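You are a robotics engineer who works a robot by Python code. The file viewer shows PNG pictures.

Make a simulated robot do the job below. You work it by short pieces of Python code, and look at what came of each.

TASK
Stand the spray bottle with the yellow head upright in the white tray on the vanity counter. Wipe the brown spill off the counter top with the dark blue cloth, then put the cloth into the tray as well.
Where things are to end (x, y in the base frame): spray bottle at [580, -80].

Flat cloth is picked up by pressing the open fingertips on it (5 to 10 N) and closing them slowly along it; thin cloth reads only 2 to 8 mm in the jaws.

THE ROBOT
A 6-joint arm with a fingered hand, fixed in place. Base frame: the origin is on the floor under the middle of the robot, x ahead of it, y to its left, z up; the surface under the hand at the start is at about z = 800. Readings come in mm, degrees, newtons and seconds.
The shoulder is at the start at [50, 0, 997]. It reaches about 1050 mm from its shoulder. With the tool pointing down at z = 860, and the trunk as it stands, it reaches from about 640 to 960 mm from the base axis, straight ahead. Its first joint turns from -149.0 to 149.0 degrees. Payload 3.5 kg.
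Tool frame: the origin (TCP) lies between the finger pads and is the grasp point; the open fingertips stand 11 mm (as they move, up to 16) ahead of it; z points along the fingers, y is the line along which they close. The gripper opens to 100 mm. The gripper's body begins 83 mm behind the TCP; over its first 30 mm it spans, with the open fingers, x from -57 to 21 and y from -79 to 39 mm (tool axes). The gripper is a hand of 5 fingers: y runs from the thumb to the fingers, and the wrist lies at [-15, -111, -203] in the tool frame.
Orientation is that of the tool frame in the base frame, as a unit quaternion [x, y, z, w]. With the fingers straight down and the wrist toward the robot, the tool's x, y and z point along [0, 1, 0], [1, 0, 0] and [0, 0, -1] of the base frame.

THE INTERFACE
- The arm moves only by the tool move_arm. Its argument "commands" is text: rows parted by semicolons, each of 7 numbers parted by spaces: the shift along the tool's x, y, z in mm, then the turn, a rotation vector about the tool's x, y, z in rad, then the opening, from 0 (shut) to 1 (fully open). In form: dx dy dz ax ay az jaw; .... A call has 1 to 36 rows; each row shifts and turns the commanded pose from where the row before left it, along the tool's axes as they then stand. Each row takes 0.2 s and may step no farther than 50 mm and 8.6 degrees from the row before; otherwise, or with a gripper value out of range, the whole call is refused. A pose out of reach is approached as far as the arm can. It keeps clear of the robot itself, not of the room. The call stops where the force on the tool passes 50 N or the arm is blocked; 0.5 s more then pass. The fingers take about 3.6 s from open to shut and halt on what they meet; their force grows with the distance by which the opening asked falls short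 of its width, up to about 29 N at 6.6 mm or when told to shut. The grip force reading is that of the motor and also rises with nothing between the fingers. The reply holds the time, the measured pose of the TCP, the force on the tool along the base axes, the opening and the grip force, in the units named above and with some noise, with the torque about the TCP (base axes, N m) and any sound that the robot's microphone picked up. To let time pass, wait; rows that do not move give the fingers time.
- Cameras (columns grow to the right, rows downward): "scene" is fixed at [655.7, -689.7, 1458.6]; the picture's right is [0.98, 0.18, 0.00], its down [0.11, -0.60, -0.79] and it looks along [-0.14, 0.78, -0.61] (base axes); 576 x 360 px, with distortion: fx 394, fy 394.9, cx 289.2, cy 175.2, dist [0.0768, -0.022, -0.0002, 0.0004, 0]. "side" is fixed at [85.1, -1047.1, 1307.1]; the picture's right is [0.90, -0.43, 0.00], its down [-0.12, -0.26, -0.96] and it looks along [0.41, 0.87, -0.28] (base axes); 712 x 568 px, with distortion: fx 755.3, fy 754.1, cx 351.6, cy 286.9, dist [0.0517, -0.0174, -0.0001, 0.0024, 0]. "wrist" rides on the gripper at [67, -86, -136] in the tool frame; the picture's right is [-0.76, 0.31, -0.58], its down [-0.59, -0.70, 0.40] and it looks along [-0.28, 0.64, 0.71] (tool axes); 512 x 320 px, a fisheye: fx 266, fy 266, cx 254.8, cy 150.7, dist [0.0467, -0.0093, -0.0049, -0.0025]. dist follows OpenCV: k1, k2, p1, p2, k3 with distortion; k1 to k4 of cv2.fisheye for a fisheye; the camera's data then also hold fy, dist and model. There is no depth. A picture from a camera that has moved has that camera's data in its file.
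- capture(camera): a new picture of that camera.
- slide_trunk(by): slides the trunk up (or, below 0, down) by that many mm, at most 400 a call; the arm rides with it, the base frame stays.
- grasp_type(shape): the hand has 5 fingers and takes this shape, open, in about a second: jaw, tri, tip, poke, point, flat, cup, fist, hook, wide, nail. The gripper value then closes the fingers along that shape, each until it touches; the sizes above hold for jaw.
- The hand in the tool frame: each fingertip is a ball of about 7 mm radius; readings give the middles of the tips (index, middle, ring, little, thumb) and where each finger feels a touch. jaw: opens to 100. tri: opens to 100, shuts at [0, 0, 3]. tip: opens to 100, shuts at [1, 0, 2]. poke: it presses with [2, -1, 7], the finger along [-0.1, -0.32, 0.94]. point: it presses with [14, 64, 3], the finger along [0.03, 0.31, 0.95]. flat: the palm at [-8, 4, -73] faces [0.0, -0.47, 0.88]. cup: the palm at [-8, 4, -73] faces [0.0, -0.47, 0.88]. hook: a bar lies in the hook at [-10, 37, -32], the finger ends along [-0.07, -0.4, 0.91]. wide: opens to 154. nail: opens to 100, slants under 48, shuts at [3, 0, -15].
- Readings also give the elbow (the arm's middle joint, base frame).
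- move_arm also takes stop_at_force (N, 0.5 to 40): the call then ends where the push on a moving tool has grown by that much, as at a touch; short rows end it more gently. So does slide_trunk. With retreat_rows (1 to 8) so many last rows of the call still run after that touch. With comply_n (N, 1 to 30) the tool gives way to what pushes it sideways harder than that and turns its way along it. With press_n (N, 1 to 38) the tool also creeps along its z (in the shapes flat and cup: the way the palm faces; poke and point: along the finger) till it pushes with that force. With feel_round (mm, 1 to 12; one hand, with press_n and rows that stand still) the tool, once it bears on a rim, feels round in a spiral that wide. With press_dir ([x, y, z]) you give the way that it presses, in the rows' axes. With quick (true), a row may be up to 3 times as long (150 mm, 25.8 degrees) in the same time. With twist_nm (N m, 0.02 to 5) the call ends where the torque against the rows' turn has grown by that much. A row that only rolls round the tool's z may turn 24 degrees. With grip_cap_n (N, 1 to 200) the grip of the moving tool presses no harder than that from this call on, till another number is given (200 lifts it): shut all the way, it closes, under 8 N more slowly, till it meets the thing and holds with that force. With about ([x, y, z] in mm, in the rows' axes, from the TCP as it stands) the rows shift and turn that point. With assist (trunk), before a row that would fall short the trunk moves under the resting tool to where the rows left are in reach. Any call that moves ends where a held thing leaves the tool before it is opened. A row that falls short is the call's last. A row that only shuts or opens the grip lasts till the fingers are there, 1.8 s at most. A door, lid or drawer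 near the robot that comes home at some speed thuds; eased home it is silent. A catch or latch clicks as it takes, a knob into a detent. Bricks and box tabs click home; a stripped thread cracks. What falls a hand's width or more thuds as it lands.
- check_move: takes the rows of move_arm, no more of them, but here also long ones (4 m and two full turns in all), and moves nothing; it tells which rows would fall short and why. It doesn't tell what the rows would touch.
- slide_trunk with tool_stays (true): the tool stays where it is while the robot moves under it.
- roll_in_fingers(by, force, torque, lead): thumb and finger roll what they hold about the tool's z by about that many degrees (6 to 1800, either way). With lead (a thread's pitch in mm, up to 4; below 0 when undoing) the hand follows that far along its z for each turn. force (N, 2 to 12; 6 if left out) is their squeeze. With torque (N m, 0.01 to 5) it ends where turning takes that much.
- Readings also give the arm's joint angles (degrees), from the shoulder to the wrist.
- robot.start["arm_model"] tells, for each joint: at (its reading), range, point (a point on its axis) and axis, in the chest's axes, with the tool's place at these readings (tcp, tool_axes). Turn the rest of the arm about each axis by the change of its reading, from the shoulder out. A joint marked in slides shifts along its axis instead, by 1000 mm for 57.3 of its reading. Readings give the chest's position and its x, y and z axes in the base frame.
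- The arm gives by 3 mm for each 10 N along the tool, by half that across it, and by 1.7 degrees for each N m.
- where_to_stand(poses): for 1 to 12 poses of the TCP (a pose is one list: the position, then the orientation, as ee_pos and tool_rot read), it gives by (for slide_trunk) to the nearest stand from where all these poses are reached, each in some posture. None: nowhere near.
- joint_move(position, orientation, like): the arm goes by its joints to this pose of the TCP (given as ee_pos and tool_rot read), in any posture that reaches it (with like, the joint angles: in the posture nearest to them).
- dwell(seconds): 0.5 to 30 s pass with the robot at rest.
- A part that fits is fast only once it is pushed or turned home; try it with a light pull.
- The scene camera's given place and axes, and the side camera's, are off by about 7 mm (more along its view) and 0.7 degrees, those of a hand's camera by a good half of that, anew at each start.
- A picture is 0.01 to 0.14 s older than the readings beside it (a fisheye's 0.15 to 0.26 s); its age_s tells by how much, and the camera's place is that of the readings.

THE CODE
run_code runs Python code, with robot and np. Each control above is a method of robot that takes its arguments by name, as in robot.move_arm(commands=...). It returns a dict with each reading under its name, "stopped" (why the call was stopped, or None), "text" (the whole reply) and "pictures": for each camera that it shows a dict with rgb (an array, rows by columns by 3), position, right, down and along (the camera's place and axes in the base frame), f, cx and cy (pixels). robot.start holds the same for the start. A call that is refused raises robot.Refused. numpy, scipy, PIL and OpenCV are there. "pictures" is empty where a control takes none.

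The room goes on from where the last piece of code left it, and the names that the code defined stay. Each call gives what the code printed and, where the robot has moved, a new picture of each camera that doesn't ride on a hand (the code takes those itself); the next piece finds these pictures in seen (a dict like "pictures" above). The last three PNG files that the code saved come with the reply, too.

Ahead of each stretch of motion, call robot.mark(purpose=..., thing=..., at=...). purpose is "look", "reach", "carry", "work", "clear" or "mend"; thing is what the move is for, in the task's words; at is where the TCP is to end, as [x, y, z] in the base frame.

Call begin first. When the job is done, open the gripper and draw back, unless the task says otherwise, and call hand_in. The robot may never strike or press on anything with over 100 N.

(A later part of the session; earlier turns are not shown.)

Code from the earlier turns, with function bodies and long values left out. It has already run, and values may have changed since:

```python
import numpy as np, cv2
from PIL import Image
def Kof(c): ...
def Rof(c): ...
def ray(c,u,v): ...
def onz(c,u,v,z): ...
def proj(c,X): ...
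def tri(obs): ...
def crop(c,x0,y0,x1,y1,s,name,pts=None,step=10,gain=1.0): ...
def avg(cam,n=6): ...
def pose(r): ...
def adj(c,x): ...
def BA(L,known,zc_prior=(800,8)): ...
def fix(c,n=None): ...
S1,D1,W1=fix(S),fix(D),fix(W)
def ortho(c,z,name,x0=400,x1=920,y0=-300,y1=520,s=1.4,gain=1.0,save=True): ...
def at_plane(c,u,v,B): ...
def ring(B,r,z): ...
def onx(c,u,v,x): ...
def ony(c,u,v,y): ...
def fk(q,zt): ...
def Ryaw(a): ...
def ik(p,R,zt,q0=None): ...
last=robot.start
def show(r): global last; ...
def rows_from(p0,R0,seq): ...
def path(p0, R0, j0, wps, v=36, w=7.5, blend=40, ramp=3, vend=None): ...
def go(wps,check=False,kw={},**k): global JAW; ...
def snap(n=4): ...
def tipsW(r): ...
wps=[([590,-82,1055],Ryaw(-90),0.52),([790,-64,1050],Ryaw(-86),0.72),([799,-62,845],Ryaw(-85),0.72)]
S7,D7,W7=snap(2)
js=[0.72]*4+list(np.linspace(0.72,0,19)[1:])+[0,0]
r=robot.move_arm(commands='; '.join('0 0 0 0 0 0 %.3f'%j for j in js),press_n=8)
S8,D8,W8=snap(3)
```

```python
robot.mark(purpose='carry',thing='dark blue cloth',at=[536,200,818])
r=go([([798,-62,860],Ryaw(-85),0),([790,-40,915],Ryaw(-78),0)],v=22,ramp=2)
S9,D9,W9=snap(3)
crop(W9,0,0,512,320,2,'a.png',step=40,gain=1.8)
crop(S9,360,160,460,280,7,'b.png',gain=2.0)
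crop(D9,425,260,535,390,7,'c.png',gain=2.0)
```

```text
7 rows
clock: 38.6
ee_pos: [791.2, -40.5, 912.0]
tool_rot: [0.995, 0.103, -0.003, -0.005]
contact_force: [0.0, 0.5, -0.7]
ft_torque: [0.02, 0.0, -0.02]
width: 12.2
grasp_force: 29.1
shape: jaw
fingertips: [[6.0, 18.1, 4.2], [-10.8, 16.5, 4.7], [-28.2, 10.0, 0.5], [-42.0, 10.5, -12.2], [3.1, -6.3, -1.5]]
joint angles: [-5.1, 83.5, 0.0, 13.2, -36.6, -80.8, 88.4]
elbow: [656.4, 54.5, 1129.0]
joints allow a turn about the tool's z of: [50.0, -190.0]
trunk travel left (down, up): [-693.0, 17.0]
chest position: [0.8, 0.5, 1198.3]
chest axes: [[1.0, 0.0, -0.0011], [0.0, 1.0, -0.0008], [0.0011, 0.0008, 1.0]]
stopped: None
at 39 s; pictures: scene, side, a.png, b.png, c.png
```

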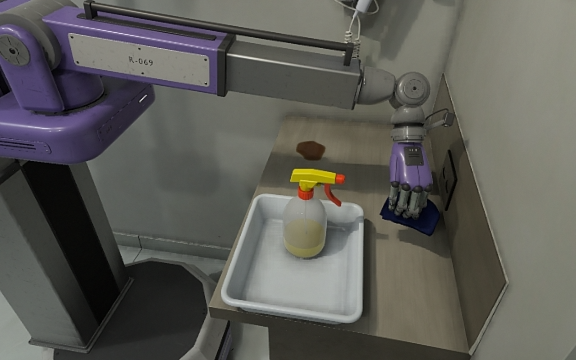

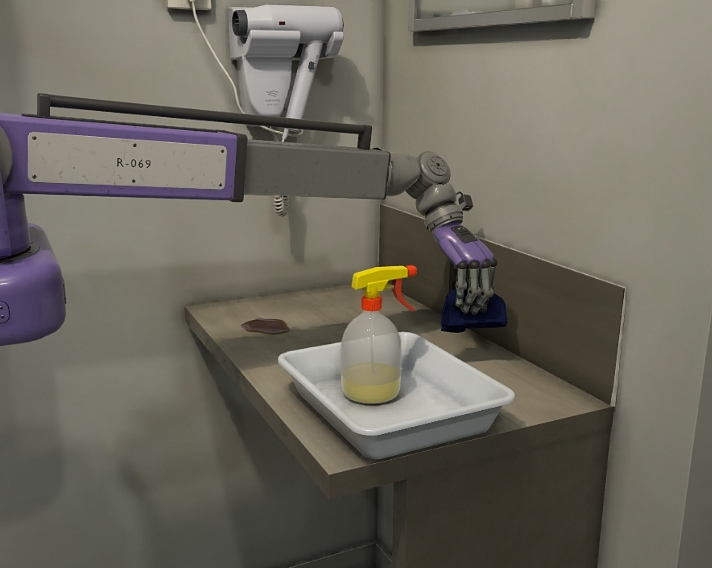

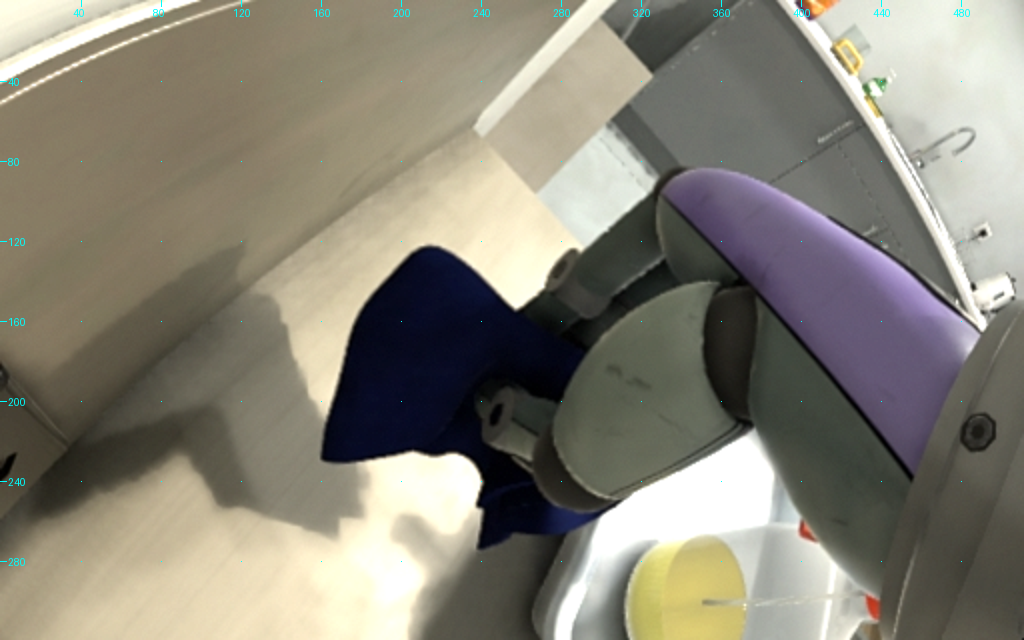

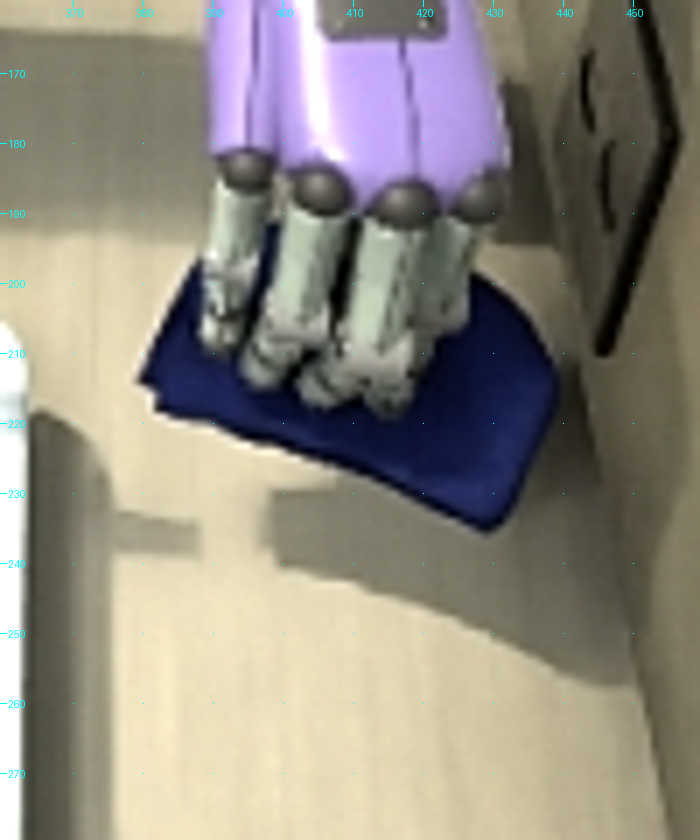

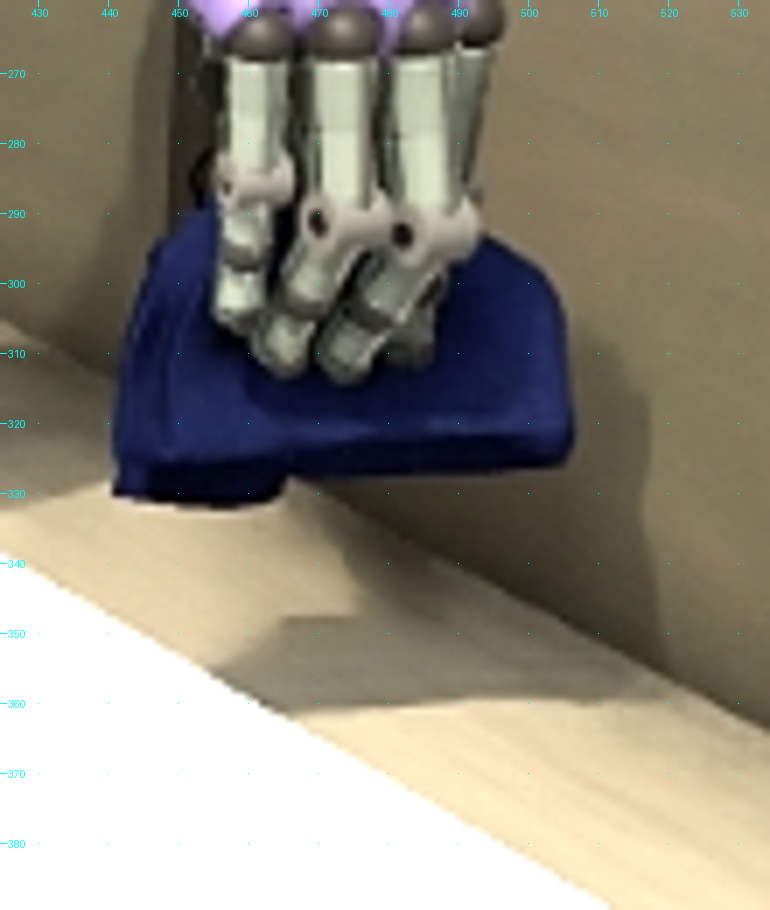

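```python
wps=[([715,120,915],Ryaw(-10),0),([590,190,895],Ryaw(65),0),([538,200,850],Ryaw(90),0)]
seq=go(wps,check=True,blend=60,w=8.2)
q=np.array(last['joint angles'])
for p_,R_,_ in seq[::3]:
    q=ik(p_,R_,1197,q); print(p_.round(0),q.round(0),fk(q,1197)[2][5].round(0))
```

```text
24 rows
every row is in reach
fingertips at the last pose, as now bent (base frame): [[530.0, 218.0, 845.0], [547.0, 216.0, 845.0], [564.0, 210.0, 848.0], [578.0, 210.0, 862.0], [533.0, 194.0, 850.0]]
[789. -36. 912.] [ -5.  83.   0.  13. -37. -80.  87.] [ 749.   67. 1116.]
[769.   7. 913.] [ -8.  83.  -0.  10. -35. -70.  75.] [ 699.   92. 1117.]
[742.  63. 914.] [-11.  82.   0.   7. -30. -58.  55.] [ 642.  113. 1117.]
[713. 115. 914.] [-12.  82.  -0.   5. -18. -48.  30.] [ 601.  120. 1117.]
[675. 142. 909.] [-11.  81.   0.   3.   3. -44.  -4.] [ 571.  101. 1112.]
[635. 165. 902.] [ -9.  80.   0.   2.  22. -49. -39.] [ 557.   85. 1105.]
[594. 186. 893.] [ -9.  79.  -0.   2.  34. -59. -66.] [ 555.   81. 1096.]
[550. 198. 861.] [-10.  75.   0.   3.  38. -69. -87.] [ 554.   85. 1064.]
at 39 s; pictures: scene, side
```

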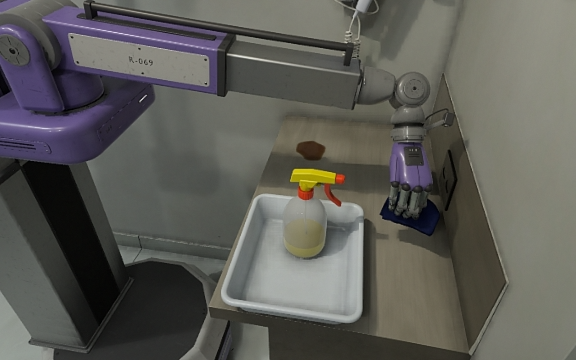

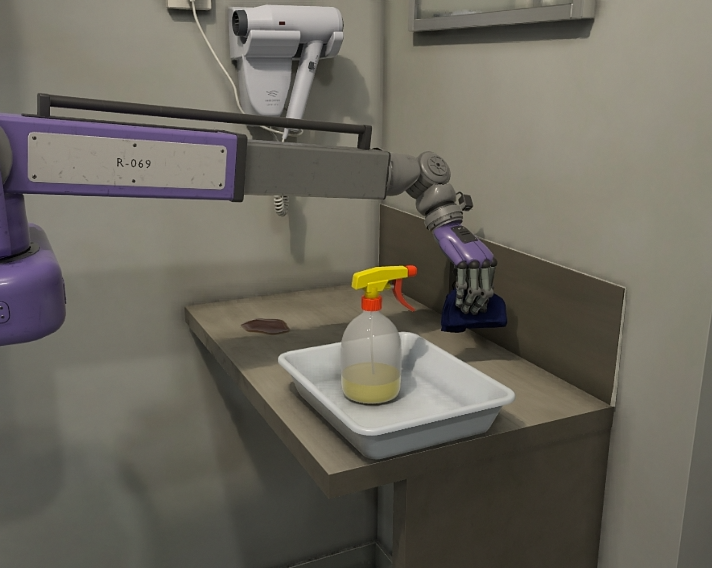

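```python
r=go(wps,blend=60,w=8.2)
if not r['stopped']:
    r=go([([538,203,808],Ryaw(90),0)],v=5,ramp=0,kw=dict(stop_at_force=5))
S10,D10,W10=snap(3)
crop(W10,0,0,512,320,2,'a.png',step=40,gain=1.5)
crop(S10,260,100,380,220,7,'b.png',gain=1.6)
crop(D10,220,270,360,380,7,'c.png',gain=1.6)
```

```text
24 rows
clock: 43.9
ee_pos: [538.2, 199.6, 849.2]
tool_rot: [-0.001, 1.0, 0.002, 0.004]
contact_force: [0.1, 0.2, -0.2]
ft_torque: [-0.01, -0.01, 0.01]
width: 3.7
grasp_force: 29.3
shape: jaw
fingertips: [[3.7, 16.6, 4.2], [-11.3, 1.6, -0.3], [-27.9, 5.9, -0.4], [-43.5, 7.0, -11.9], [21.5, 4.0, -4.4]]
joint angles: [-9.9, 74.0, 0.0, 2.7, 38.9, -71.1, -92.4]
elbow: [453.9, 71.2, 1080.1]
joints allow a turn about the tool's z of: [20.0, -100.0]
trunk travel left (down, up): [-693.0, 17.0]
chest position: [0.7, 0.5, 1197.8]
chest axes: [[1.0, 0.0, -0.0006], [0.0, 1.0, -0.0009], [0.0006, 0.0009, 1.0]]
stopped: None
9 rows
clock: 46.4
ee_pos: [536.1, 202.9, 818.5]
tool_rot: [-0.005, 1.0, 0.0, -0.001]
contact_force: [-0.9, 0.0, 3.1]
ft_torque: [0.05, 0.05, 0.0]
width: 3.7
grasp_force: 29.3
shape: jaw
fingertips: [[5.6, 16.0, 4.5], [-11.7, 0.2, -1.7], [-27.9, 5.9, -0.4], [-43.5, 7.0, -11.9], [21.6, 3.8, -4.3]]
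joint angles: [-10.3, 70.9, 0.0, 3.4, 39.5, -69.2, -94.1]
elbow: [459.5, 72.3, 1054.9]
joints allow a turn about the tool's z of: [30.0, -100.0]
trunk travel left (down, up): [-693.0, 17.0]
chest position: [0.4, 0.5, 1197.8]
chest axes: [[1.0, 0.0, -0.0003], [0.0, 1.0, -0.0009], [0.0003, 0.0009, 1.0]]
stopped in row 9: the force on the tool changed by as much as was asked; the commanded pose now lies on the row's line, as far along as the tool got
stopped: stopped in row 9: the force on the tool changed by as much as was asked; the commanded pose now lies on the row's line, as far along as the tool got
at 46 s; pictures: scene, side, a.png, b.png, c.png
```

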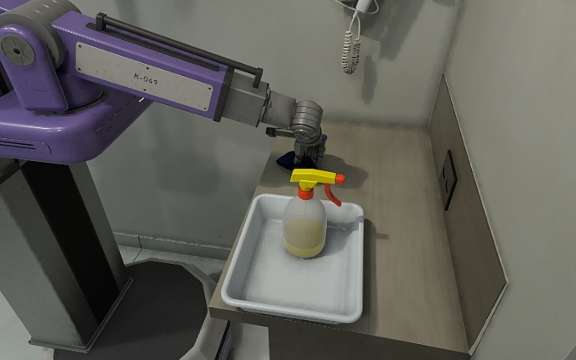

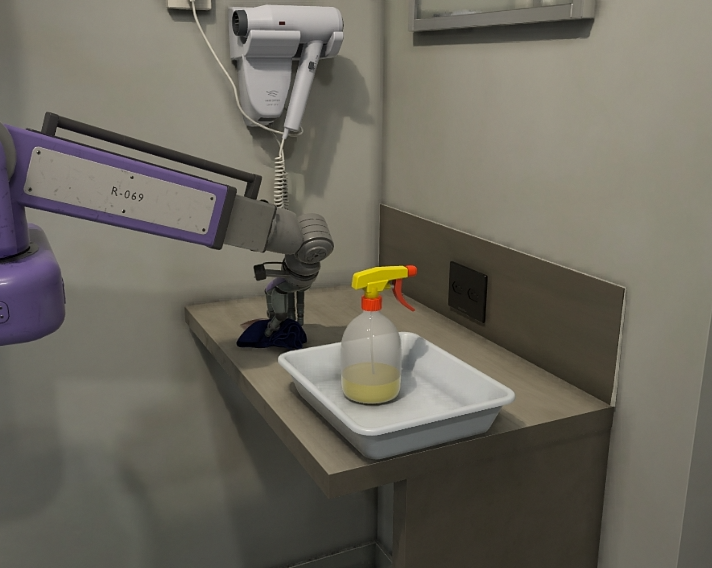

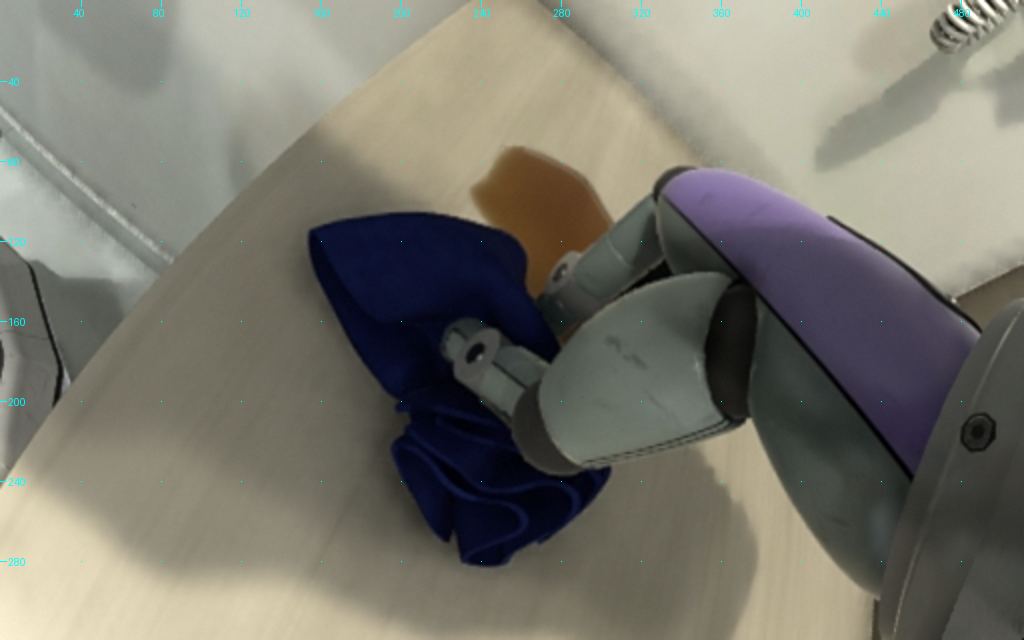

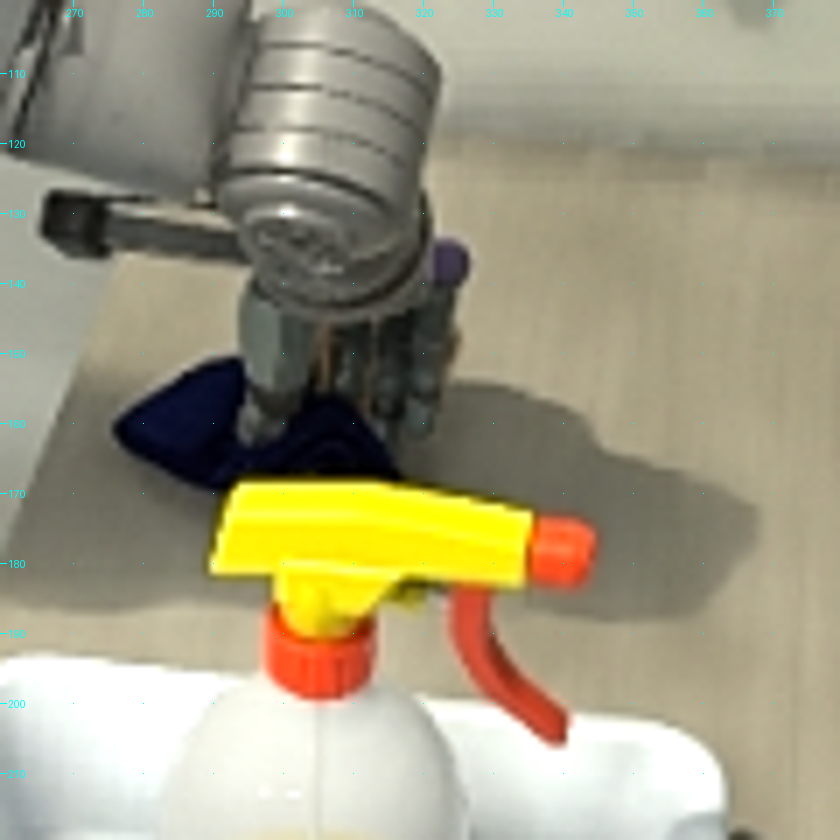

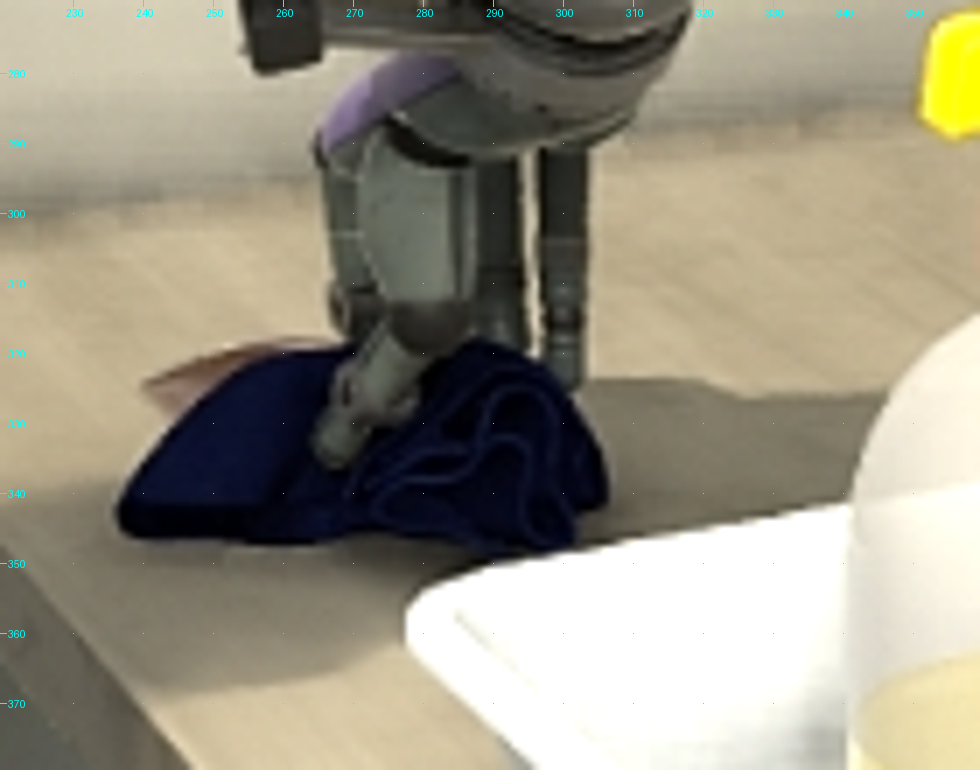

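```python
def ortho3(cs,z,name,**k):
    ims=[ortho(c,z,'',save=False,**k) for c in cs]
    o=Image.new('RGB',(ims[0].width*len(ims),ims[0].height))
    for i,m in enumerate(ims):o.paste(m,(i*m.width,0))
    o.save(name)
ortho3((S10,W10,D10),802,'a.png',x0=420,x1=660,y0=120,y1=400,s=1.7,gain=1.5)
print(tipsW(last).round(0))
```

```text
[[530. 219. 814.]
 [548. 203. 820.]
 [564. 209. 819.]
 [580. 210. 830.]
 [514. 206. 823.]]
at 46 s; pictures: a.png
```

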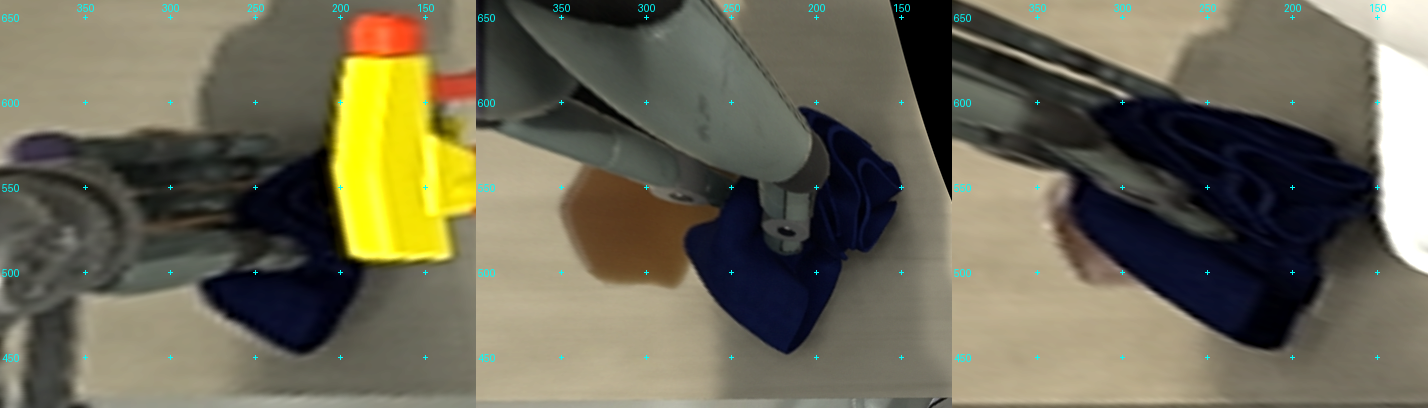

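```python
robot.mark(purpose='work',thing='brown spill',at=[540,385,818])
z=last['ee_pos'][2]
r=go([([540,385,z],Ryaw(90),0)],v=11,ramp=3,kw=dict(press_n=6))
S11,D11,W11=snap(3)
crop(W11,0,0,512,320,2,'a.png',step=40,gain=1.3)
ortho3((S11,W11,D11),799,'b.png',x0=420,x1=660,y0=190,y1=470,s=1.7,gain=1.5)
crop(D11,190,250,330,360,7,'c.png',gain=1.6)
```

```text
20 rows
clock: 51.0
ee_pos: [540.2, 384.2, 815.9]
tool_rot: [0.004, 1.0, -0.003, -0.001]
contact_force: [1.1, -3.2, 6.4]
ft_torque: [0.06, 0.05, 0.02]
width: 4.0
grasp_force: 29.1
shape: jaw
fingertips: [[6.0, 15.5, 4.2], [-11.7, 0.2, -1.7], [-27.9, 5.9, -0.4], [-43.5, 7.0, -11.9], [21.9, 3.1, -3.6]]
joint angles: [-28.4, 72.7, 0.0, 6.9, 37.8, -59.1, -77.3]
elbow: [472.6, 228.3, 1047.5]
joints allow a turn about the tool's z of: [220.0, -120.0]
trunk travel left (down, up): [-693.0, 17.0]
chest position: [0.3, 0.4, 1197.8]
chest axes: [[1.0, 0.0, -0.0003], [0.0, 1.0, -0.0008], [0.0003, 0.0008, 1.0]]
stopped: None
at 51 s; pictures: scene, side, a.png, b.png, c.png
```

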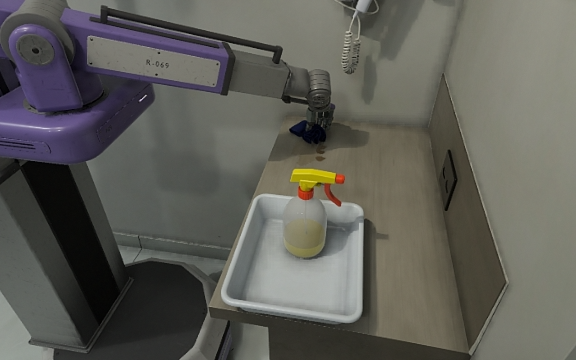

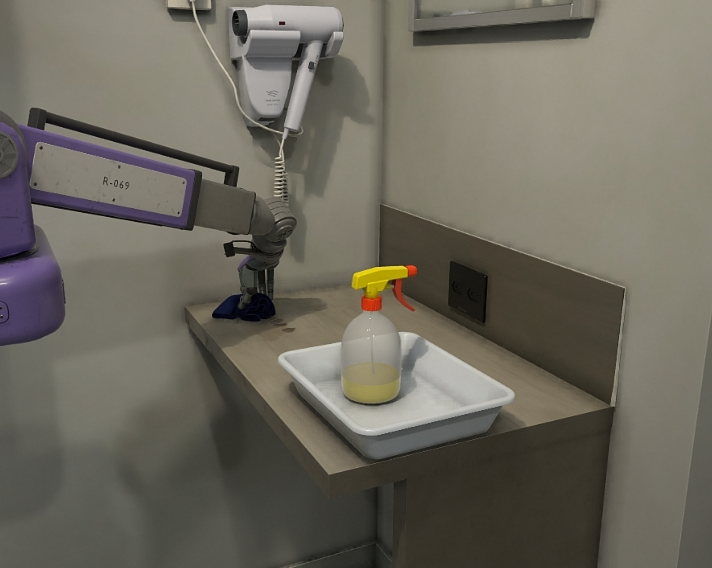

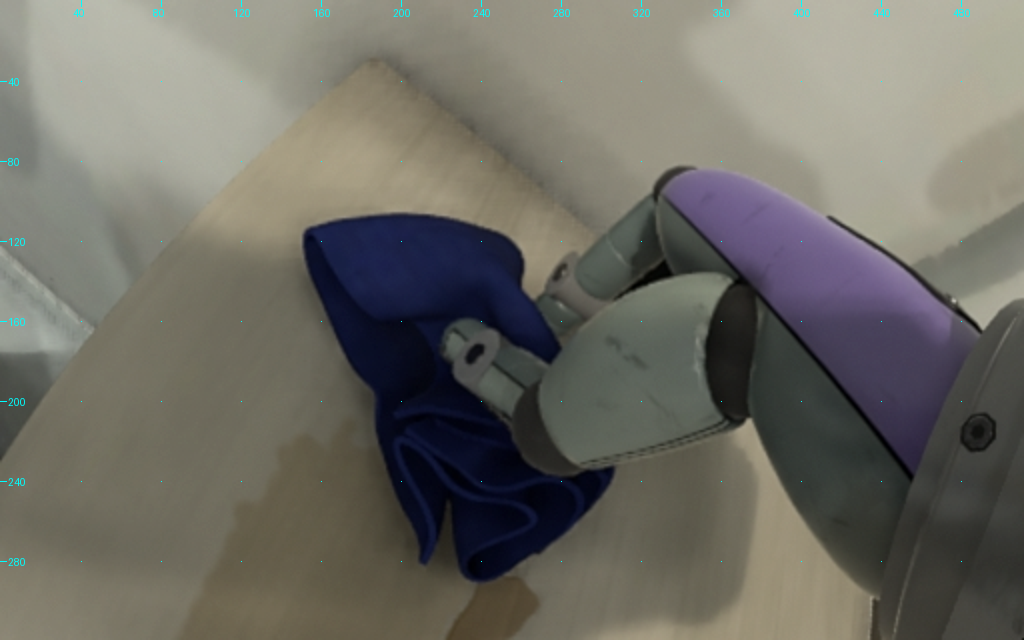

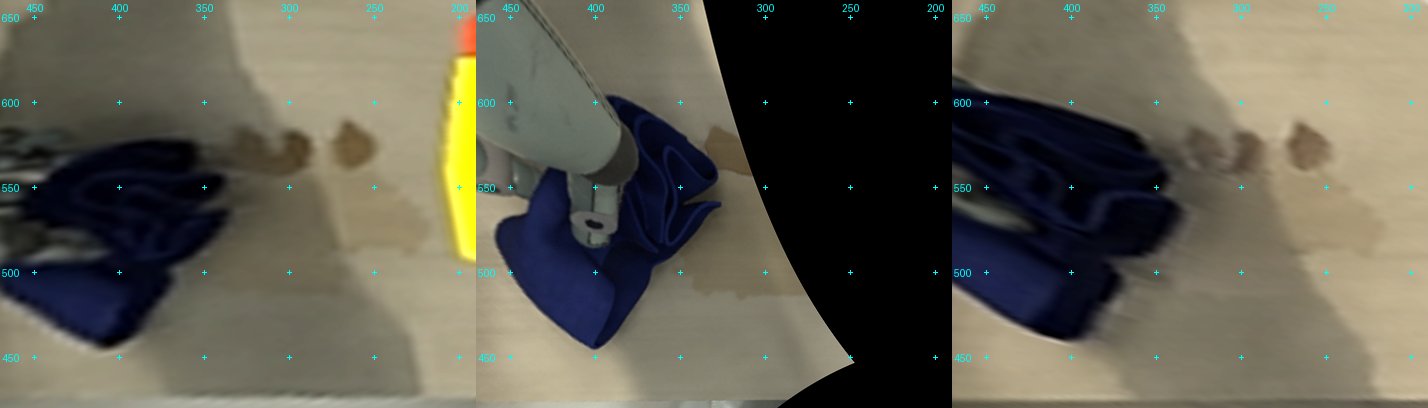

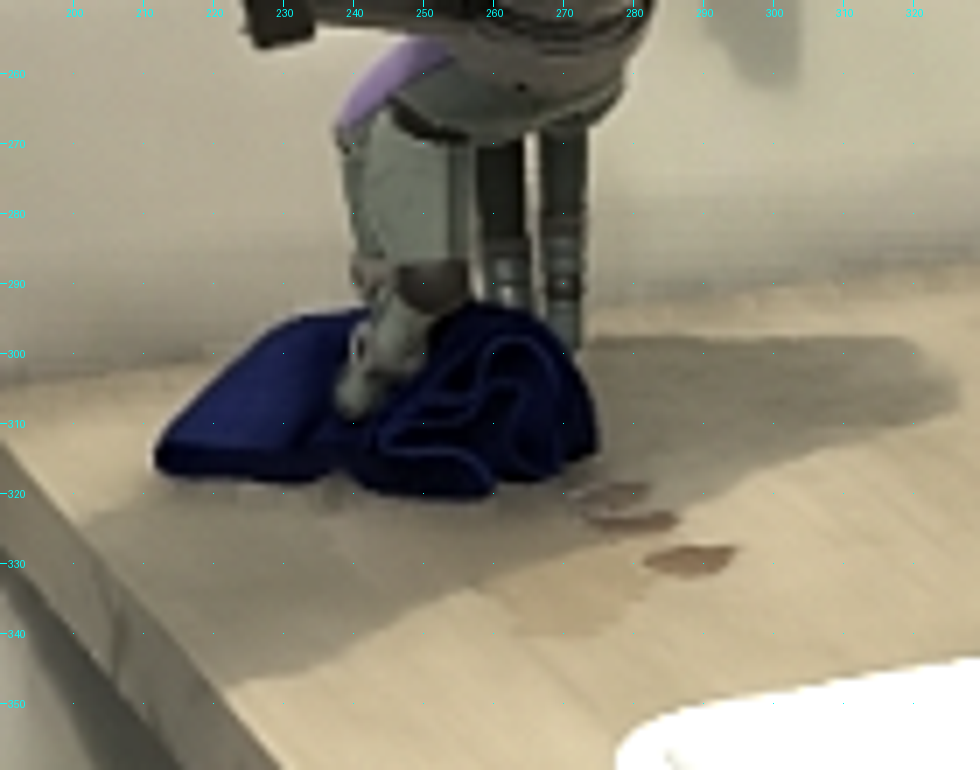

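```python
robot.mark(purpose='work',thing='brown spill',at=[575,180,816])
z=last['ee_pos'][2]
r=go([([588,385,z],Ryaw(90),0),([588,205,z],Ryaw(90),0),([575,180,z],Ryaw(90),0)],v=11,ramp=3,blend=22,kw=dict(press_n=6))
S12,D12,W12=snap(4)
crop(W12,0,0,512,320,2,'a.png',step=40,gain=1.3)
ortho3((S12,W12,D12),799,'b.png',x0=420,x1=660,y0=190,y1=470,s=1.7,gain=1.5)
crop(D12,200,270,340,380,7,'c.png',gain=1.6)
```

```text
27 rows
clock: 56.8
ee_pos: [576.0, 179.7, 816.2]
tool_rot: [-0.001, 1.0, 0.004, 0.001]
contact_force: [1.0, 2.9, 5.9]
ft_torque: [0.1, 0.02, -0.05]
width: 4.0
grasp_force: 28.4
shape: jaw
fingertips: [[6.5, 15.2, 4.5], [-11.7, 0.2, -1.7], [-27.9, 5.9, -0.4], [-43.5, 7.0, -11.9], [21.5, 4.2, -3.6]]
joint angles: [-7.1, 71.8, 0.0, 5.3, 39.6, -71.3, -96.1]
elbow: [495.6, 55.6, 1048.6]
joints allow a turn about the tool's z of: [60.0, -100.0]
trunk travel left (down, up): [-693.0, 17.0]
chest position: [0.5, 0.6, 1197.8]
chest axes: [[1.0, 0.0, -0.0004], [0.0, 1.0, -0.001], [0.0004, 0.001, 1.0]]
stopped: None
at 57 s; pictures: scene, side, a.png, b.png, c.png
```

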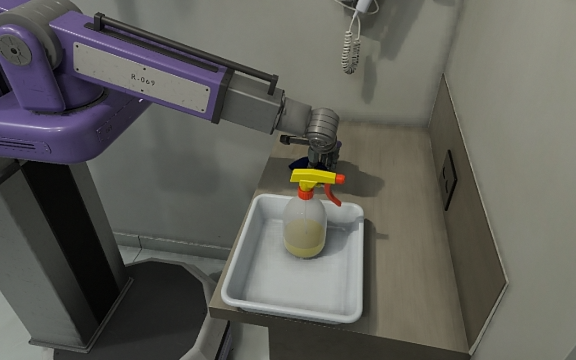

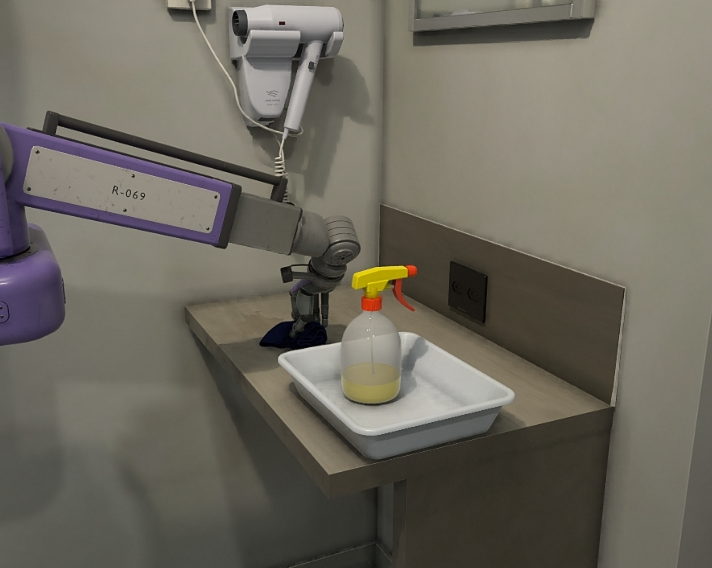

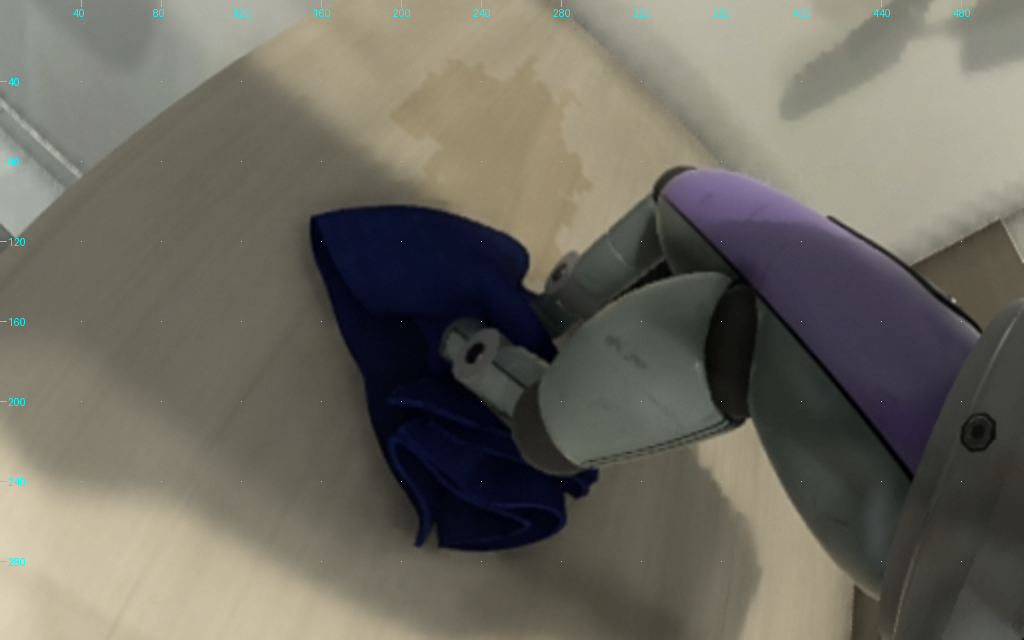

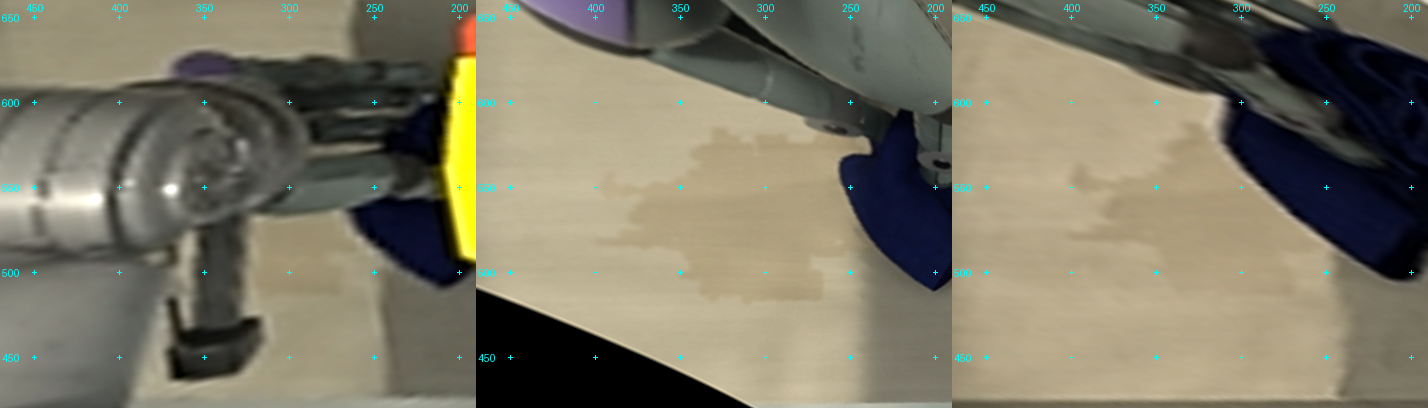

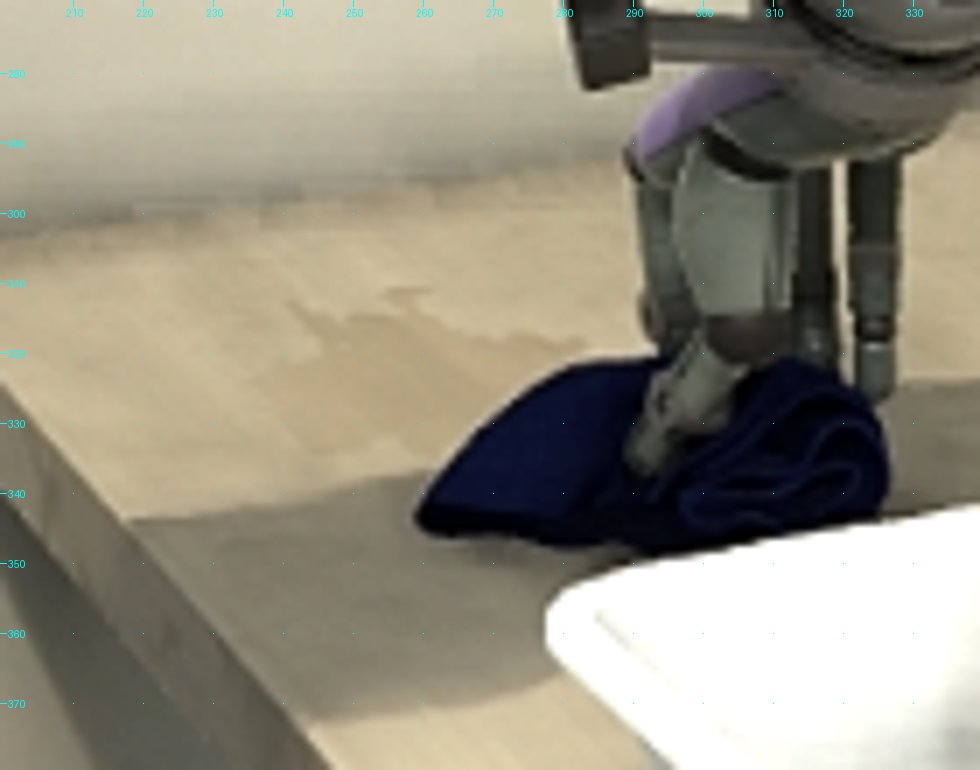

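```python
robot.mark(purpose='work',thing='brown spill',at=[560,178,816])
z=last['ee_pos'][2]
r=go([([514,185,z],Ryaw(90),0),([512,345,z],Ryaw(90),0),([530,402,z],Ryaw(90),0)],v=11,ramp=2,blend=25,kw=dict(press_n=8))
S13,D13,W13=snap(3)
if not r['stopped']:
    z=last['ee_pos'][2]
    r=go([([560,404,z],Ryaw(90),0),([560,178,z],Ryaw(90),0)],v=11,ramp=2,blend=15,kw=dict(press_n=8))
S14,D14,W14=snap(4)
crop(W14,0,0,512,320,2,'a.png',step=40,gain=1.3)
ortho3((S13,W13,D13),799,'b.png',x0=420,x1=660,y0=160,y1=440,s=1.7,gain=1.5)
ortho3((W12,W14,D14),799,'c.png',x0=420,x1=660,y0=190,y1=470,s=1.7,gain=1.5)
```

```text
28 rows
clock: 62.8
ee_pos: [529.0, 400.2, 815.4]
tool_rot: [-0.002, 1.0, -0.003, -0.003]
contact_force: [-0.3, -3.8, 9.2]
ft_torque: [0.04, 0.08, 0.07]
width: 4.0
grasp_force: 28.6
shape: jaw
fingertips: [[5.8, 15.1, 3.6], [-11.1, -0.6, -2.0], [-27.9, 5.9, -0.4], [-43.5, 7.0, -11.9], [22.2, 2.9, -3.9]]
joint angles: [-30.3, 72.7, 0.0, 6.9, 37.5, -58.5, -75.8]
elbow: [463.1, 242.1, 1048.7]
joints allow a turn about the tool's z of: [220.0, -120.0]
trunk travel left (down, up): [-693.0, 17.0]
chest position: [-0.6, 0.6, 1197.8]
chest axes: [[1.0, -0.0001, 0.0], [0.0001, 1.0, -0.0007], [0.0, 0.0007, 1.0]]
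stopped: None
26 rows
clock: 68.5
ee_pos: [559.5, 182.4, 816.6]
tool_rot: [0.003, 1.0, 0.005, 0.003]
contact_force: [-0.5, 4.5, 9.3]
ft_torque: [0.19, 0.02, -0.11]
width: 4.0
grasp_force: 28.5
shape: jaw
fingertips: [[5.4, 15.8, 4.5], [-11.3, 0.6, -0.4], [-27.9, 5.9, -0.4], [-43.5, 7.0, -11.9], [22.7, 3.5, -4.3]]
joint angles: [-7.3, 71.1, 0.0, 4.5, 40.0, -70.4, -96.2]
elbow: [477.7, 56.4, 1053.1]
joints allow a turn about the tool's z of: [40.0, -100.0]
trunk travel left (down, up): [-693.0, 17.0]
chest position: [-0.6, 1.1, 1197.9]
chest axes: [[1.0, 0.0001, 0.0], [-0.0001, 1.0, -0.0011], [0.0, 0.0011, 1.0]]
stopped: None
at 68 s; pictures: scene, side, a.png, b.png, c.png
```

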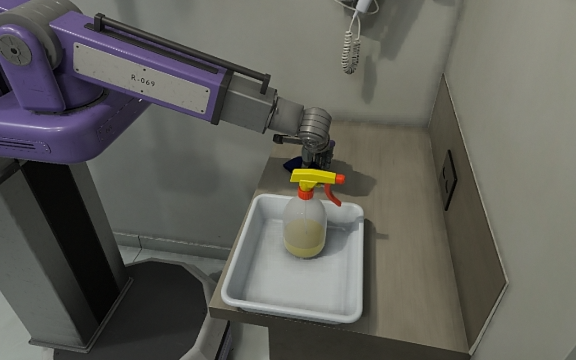

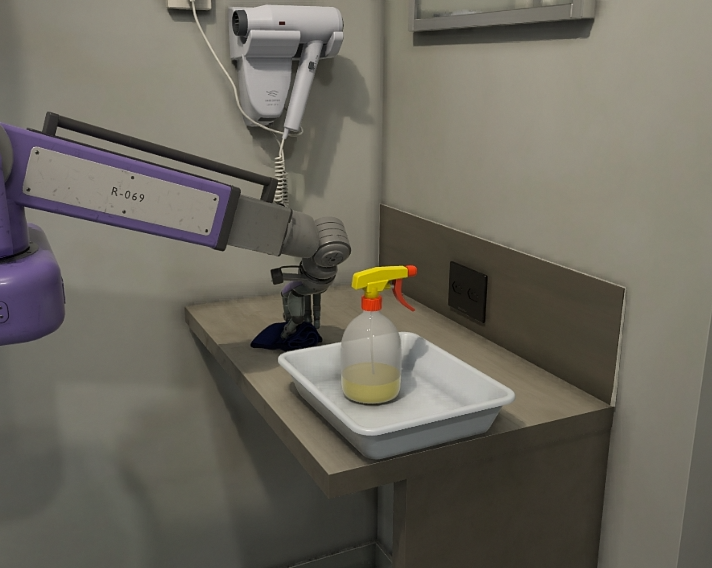

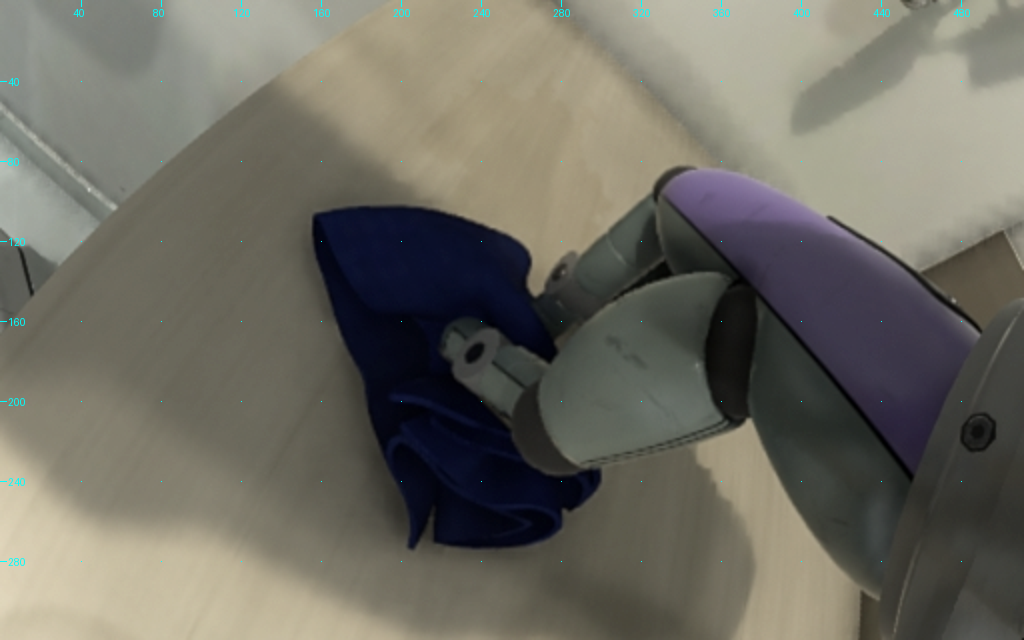

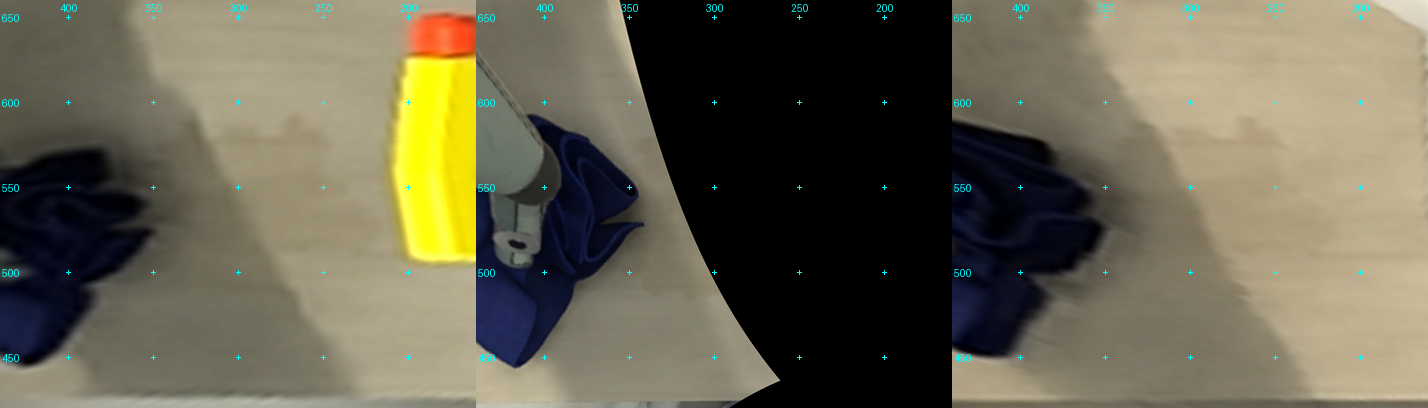

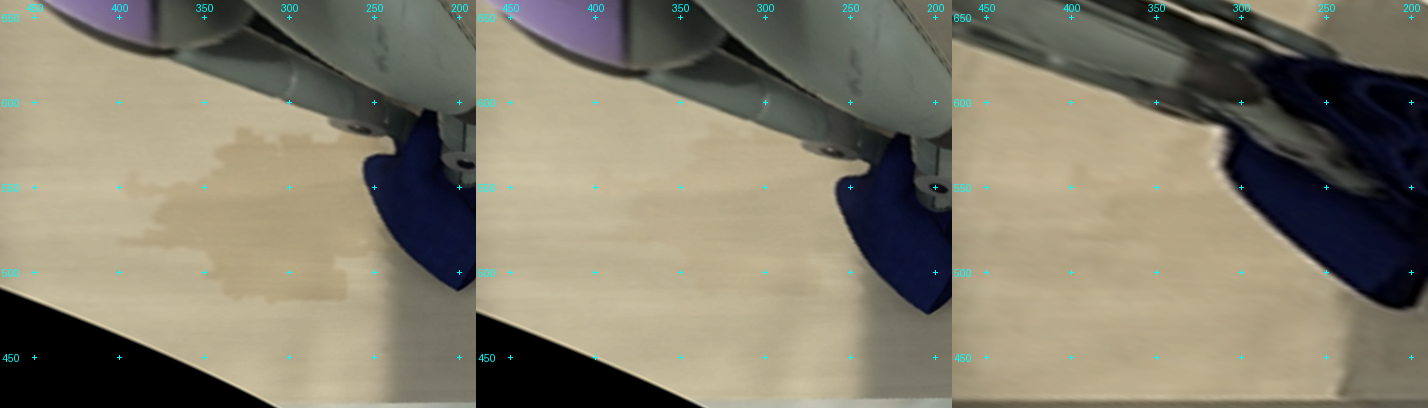

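```python
def ratio(c,x0=430,x1=650,y0=170,y1=450,s=1.2):
    ys=np.arange(y1,y0,-1/s); xs=np.arange(x1,x0,-1/s); XX,YY=np.meshgrid(xs,ys,indexing='ij')
    uv=proj(c,np.c_[XX.ravel(),YY.ravel(),np.full(XX.size,799)]).astype(np.float32).reshape(*XX.shape,2)
    a=cv2.GaussianBlur(cv2.remap(c['rgb'].astype(np.float32),uv[...,0],uv[...,1],cv2.INTER_LINEAR),(0,0),2)+1
    return np.log(a[...,0]/a[...,2]),XX,YY
def rimg(cs,name):
    o=[]
    for c in cs:
        q,XX,YY=ratio(c); ref=np.median(q[(XX>450)&(XX<475)&(YY>280)&(YY<340)])
        print([round(float(np.mean(q[(XX>x)&(XX<x+10)&(YY>290)&(YY<325)])-ref),3) for x in range(470,600,10)])
        o.append(np.clip((q-ref+0.05)/0.2*255,0,255).astype(np.uint8))
    Image.fromarray(np.hstack(o)).save(name)
rimg([W1,W12,W14,D14],'a.png')
```

```text
[0.0, 0.003, 0.268, 1.168, 1.392, 1.42, 1.418, 1.444, 1.498, 1.471, 0.938, 0.076, 0.011]
[-0.001, 0.049, 0.075, 0.073, 0.077, 0.078, 0.078, 0.076, 0.075, 0.076, 0.076, 0.007, -0.02]
[-0.0, 0.008, 0.025, 0.022, 0.024, 0.027, 0.027, 0.027, 0.023, 0.024, 0.031, -0.043, -0.199]
[0.002, 0.003, 0.012, 0.016, 0.019, 0.019, -0.017, -0.242, -0.546, -0.658, -0.474, -0.262, -0.211]
at 68 s; pictures: a.png
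```

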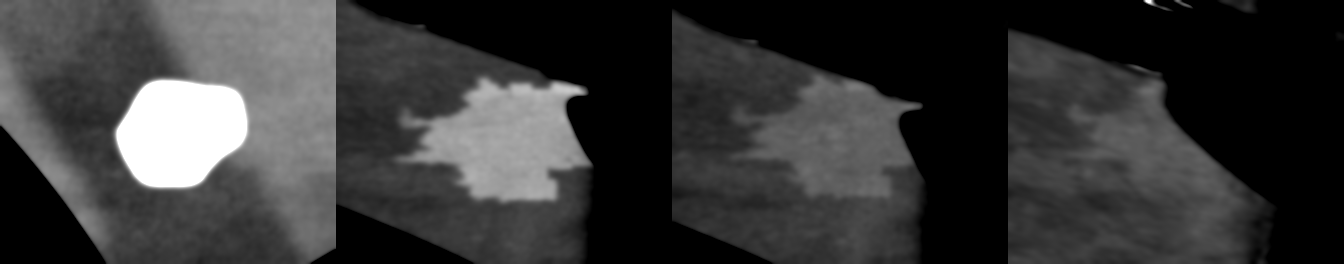

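```python
show(robot.dwell(seconds=10))
S15,D15,W15=snap(4)
rimg([W12,W14,W15,D15],'a.png')
```

```text
clock: 78.5
ee_pos: [559.5, 182.3, 816.6]
tool_rot: [0.003, 1.0, 0.005, 0.003]
contact_force: [0.4, 4.8, 8.6]
mean force: [0.23, 4.67, 9.44]
ft_torque: [0.24, 0.05, -0.06]
width: 4.0
grasp_force: 29.1
shape: jaw
fingertips: [[5.4, 15.8, 4.5], [-11.3, 0.6, -0.4], [-27.9, 5.9, -0.4], [-43.5, 7.0, -11.9], [22.7, 3.5, -4.3]]
joint angles: [-7.3, 71.1, 0.0, 4.5, 39.9, -70.4, -96.2]
elbow: [477.7, 56.4, 1053.1]
trunk travel left (down, up): [-693.0, 17.0]
chest position: [-0.6, 1.1, 1197.8]
chest axes: [[1.0, 0.0, -0.0001], [0.0, 1.0, -0.0011], [0.0001, 0.0011, 1.0]]
stopped: None
[-0.001, 0.049, 0.075, 0.073, 0.077, 0.078, 0.078, 0.076, 0.075, 0.076, 0.076, 0.007, -0.02]
[-0.0, 0.008, 0.025, 0.022, 0.024, 0.027, 0.027, 0.027, 0.023, 0.024, 0.031, -0.043, -0.199]
[-0.001, -0.001, 0.0, -0.003, 0.002, 0.003, 0.003, 0.004, -0.003, -0.003, 0.003, -0.056, -0.2]
[-0.003, -0.002, -0.003, -0.001, -0.0, -0.005, -0.032, -0.242, -0.542, -0.645, -0.484, -0.27, -0.209]
at 78 s; pictures: scene, side, a.png
```

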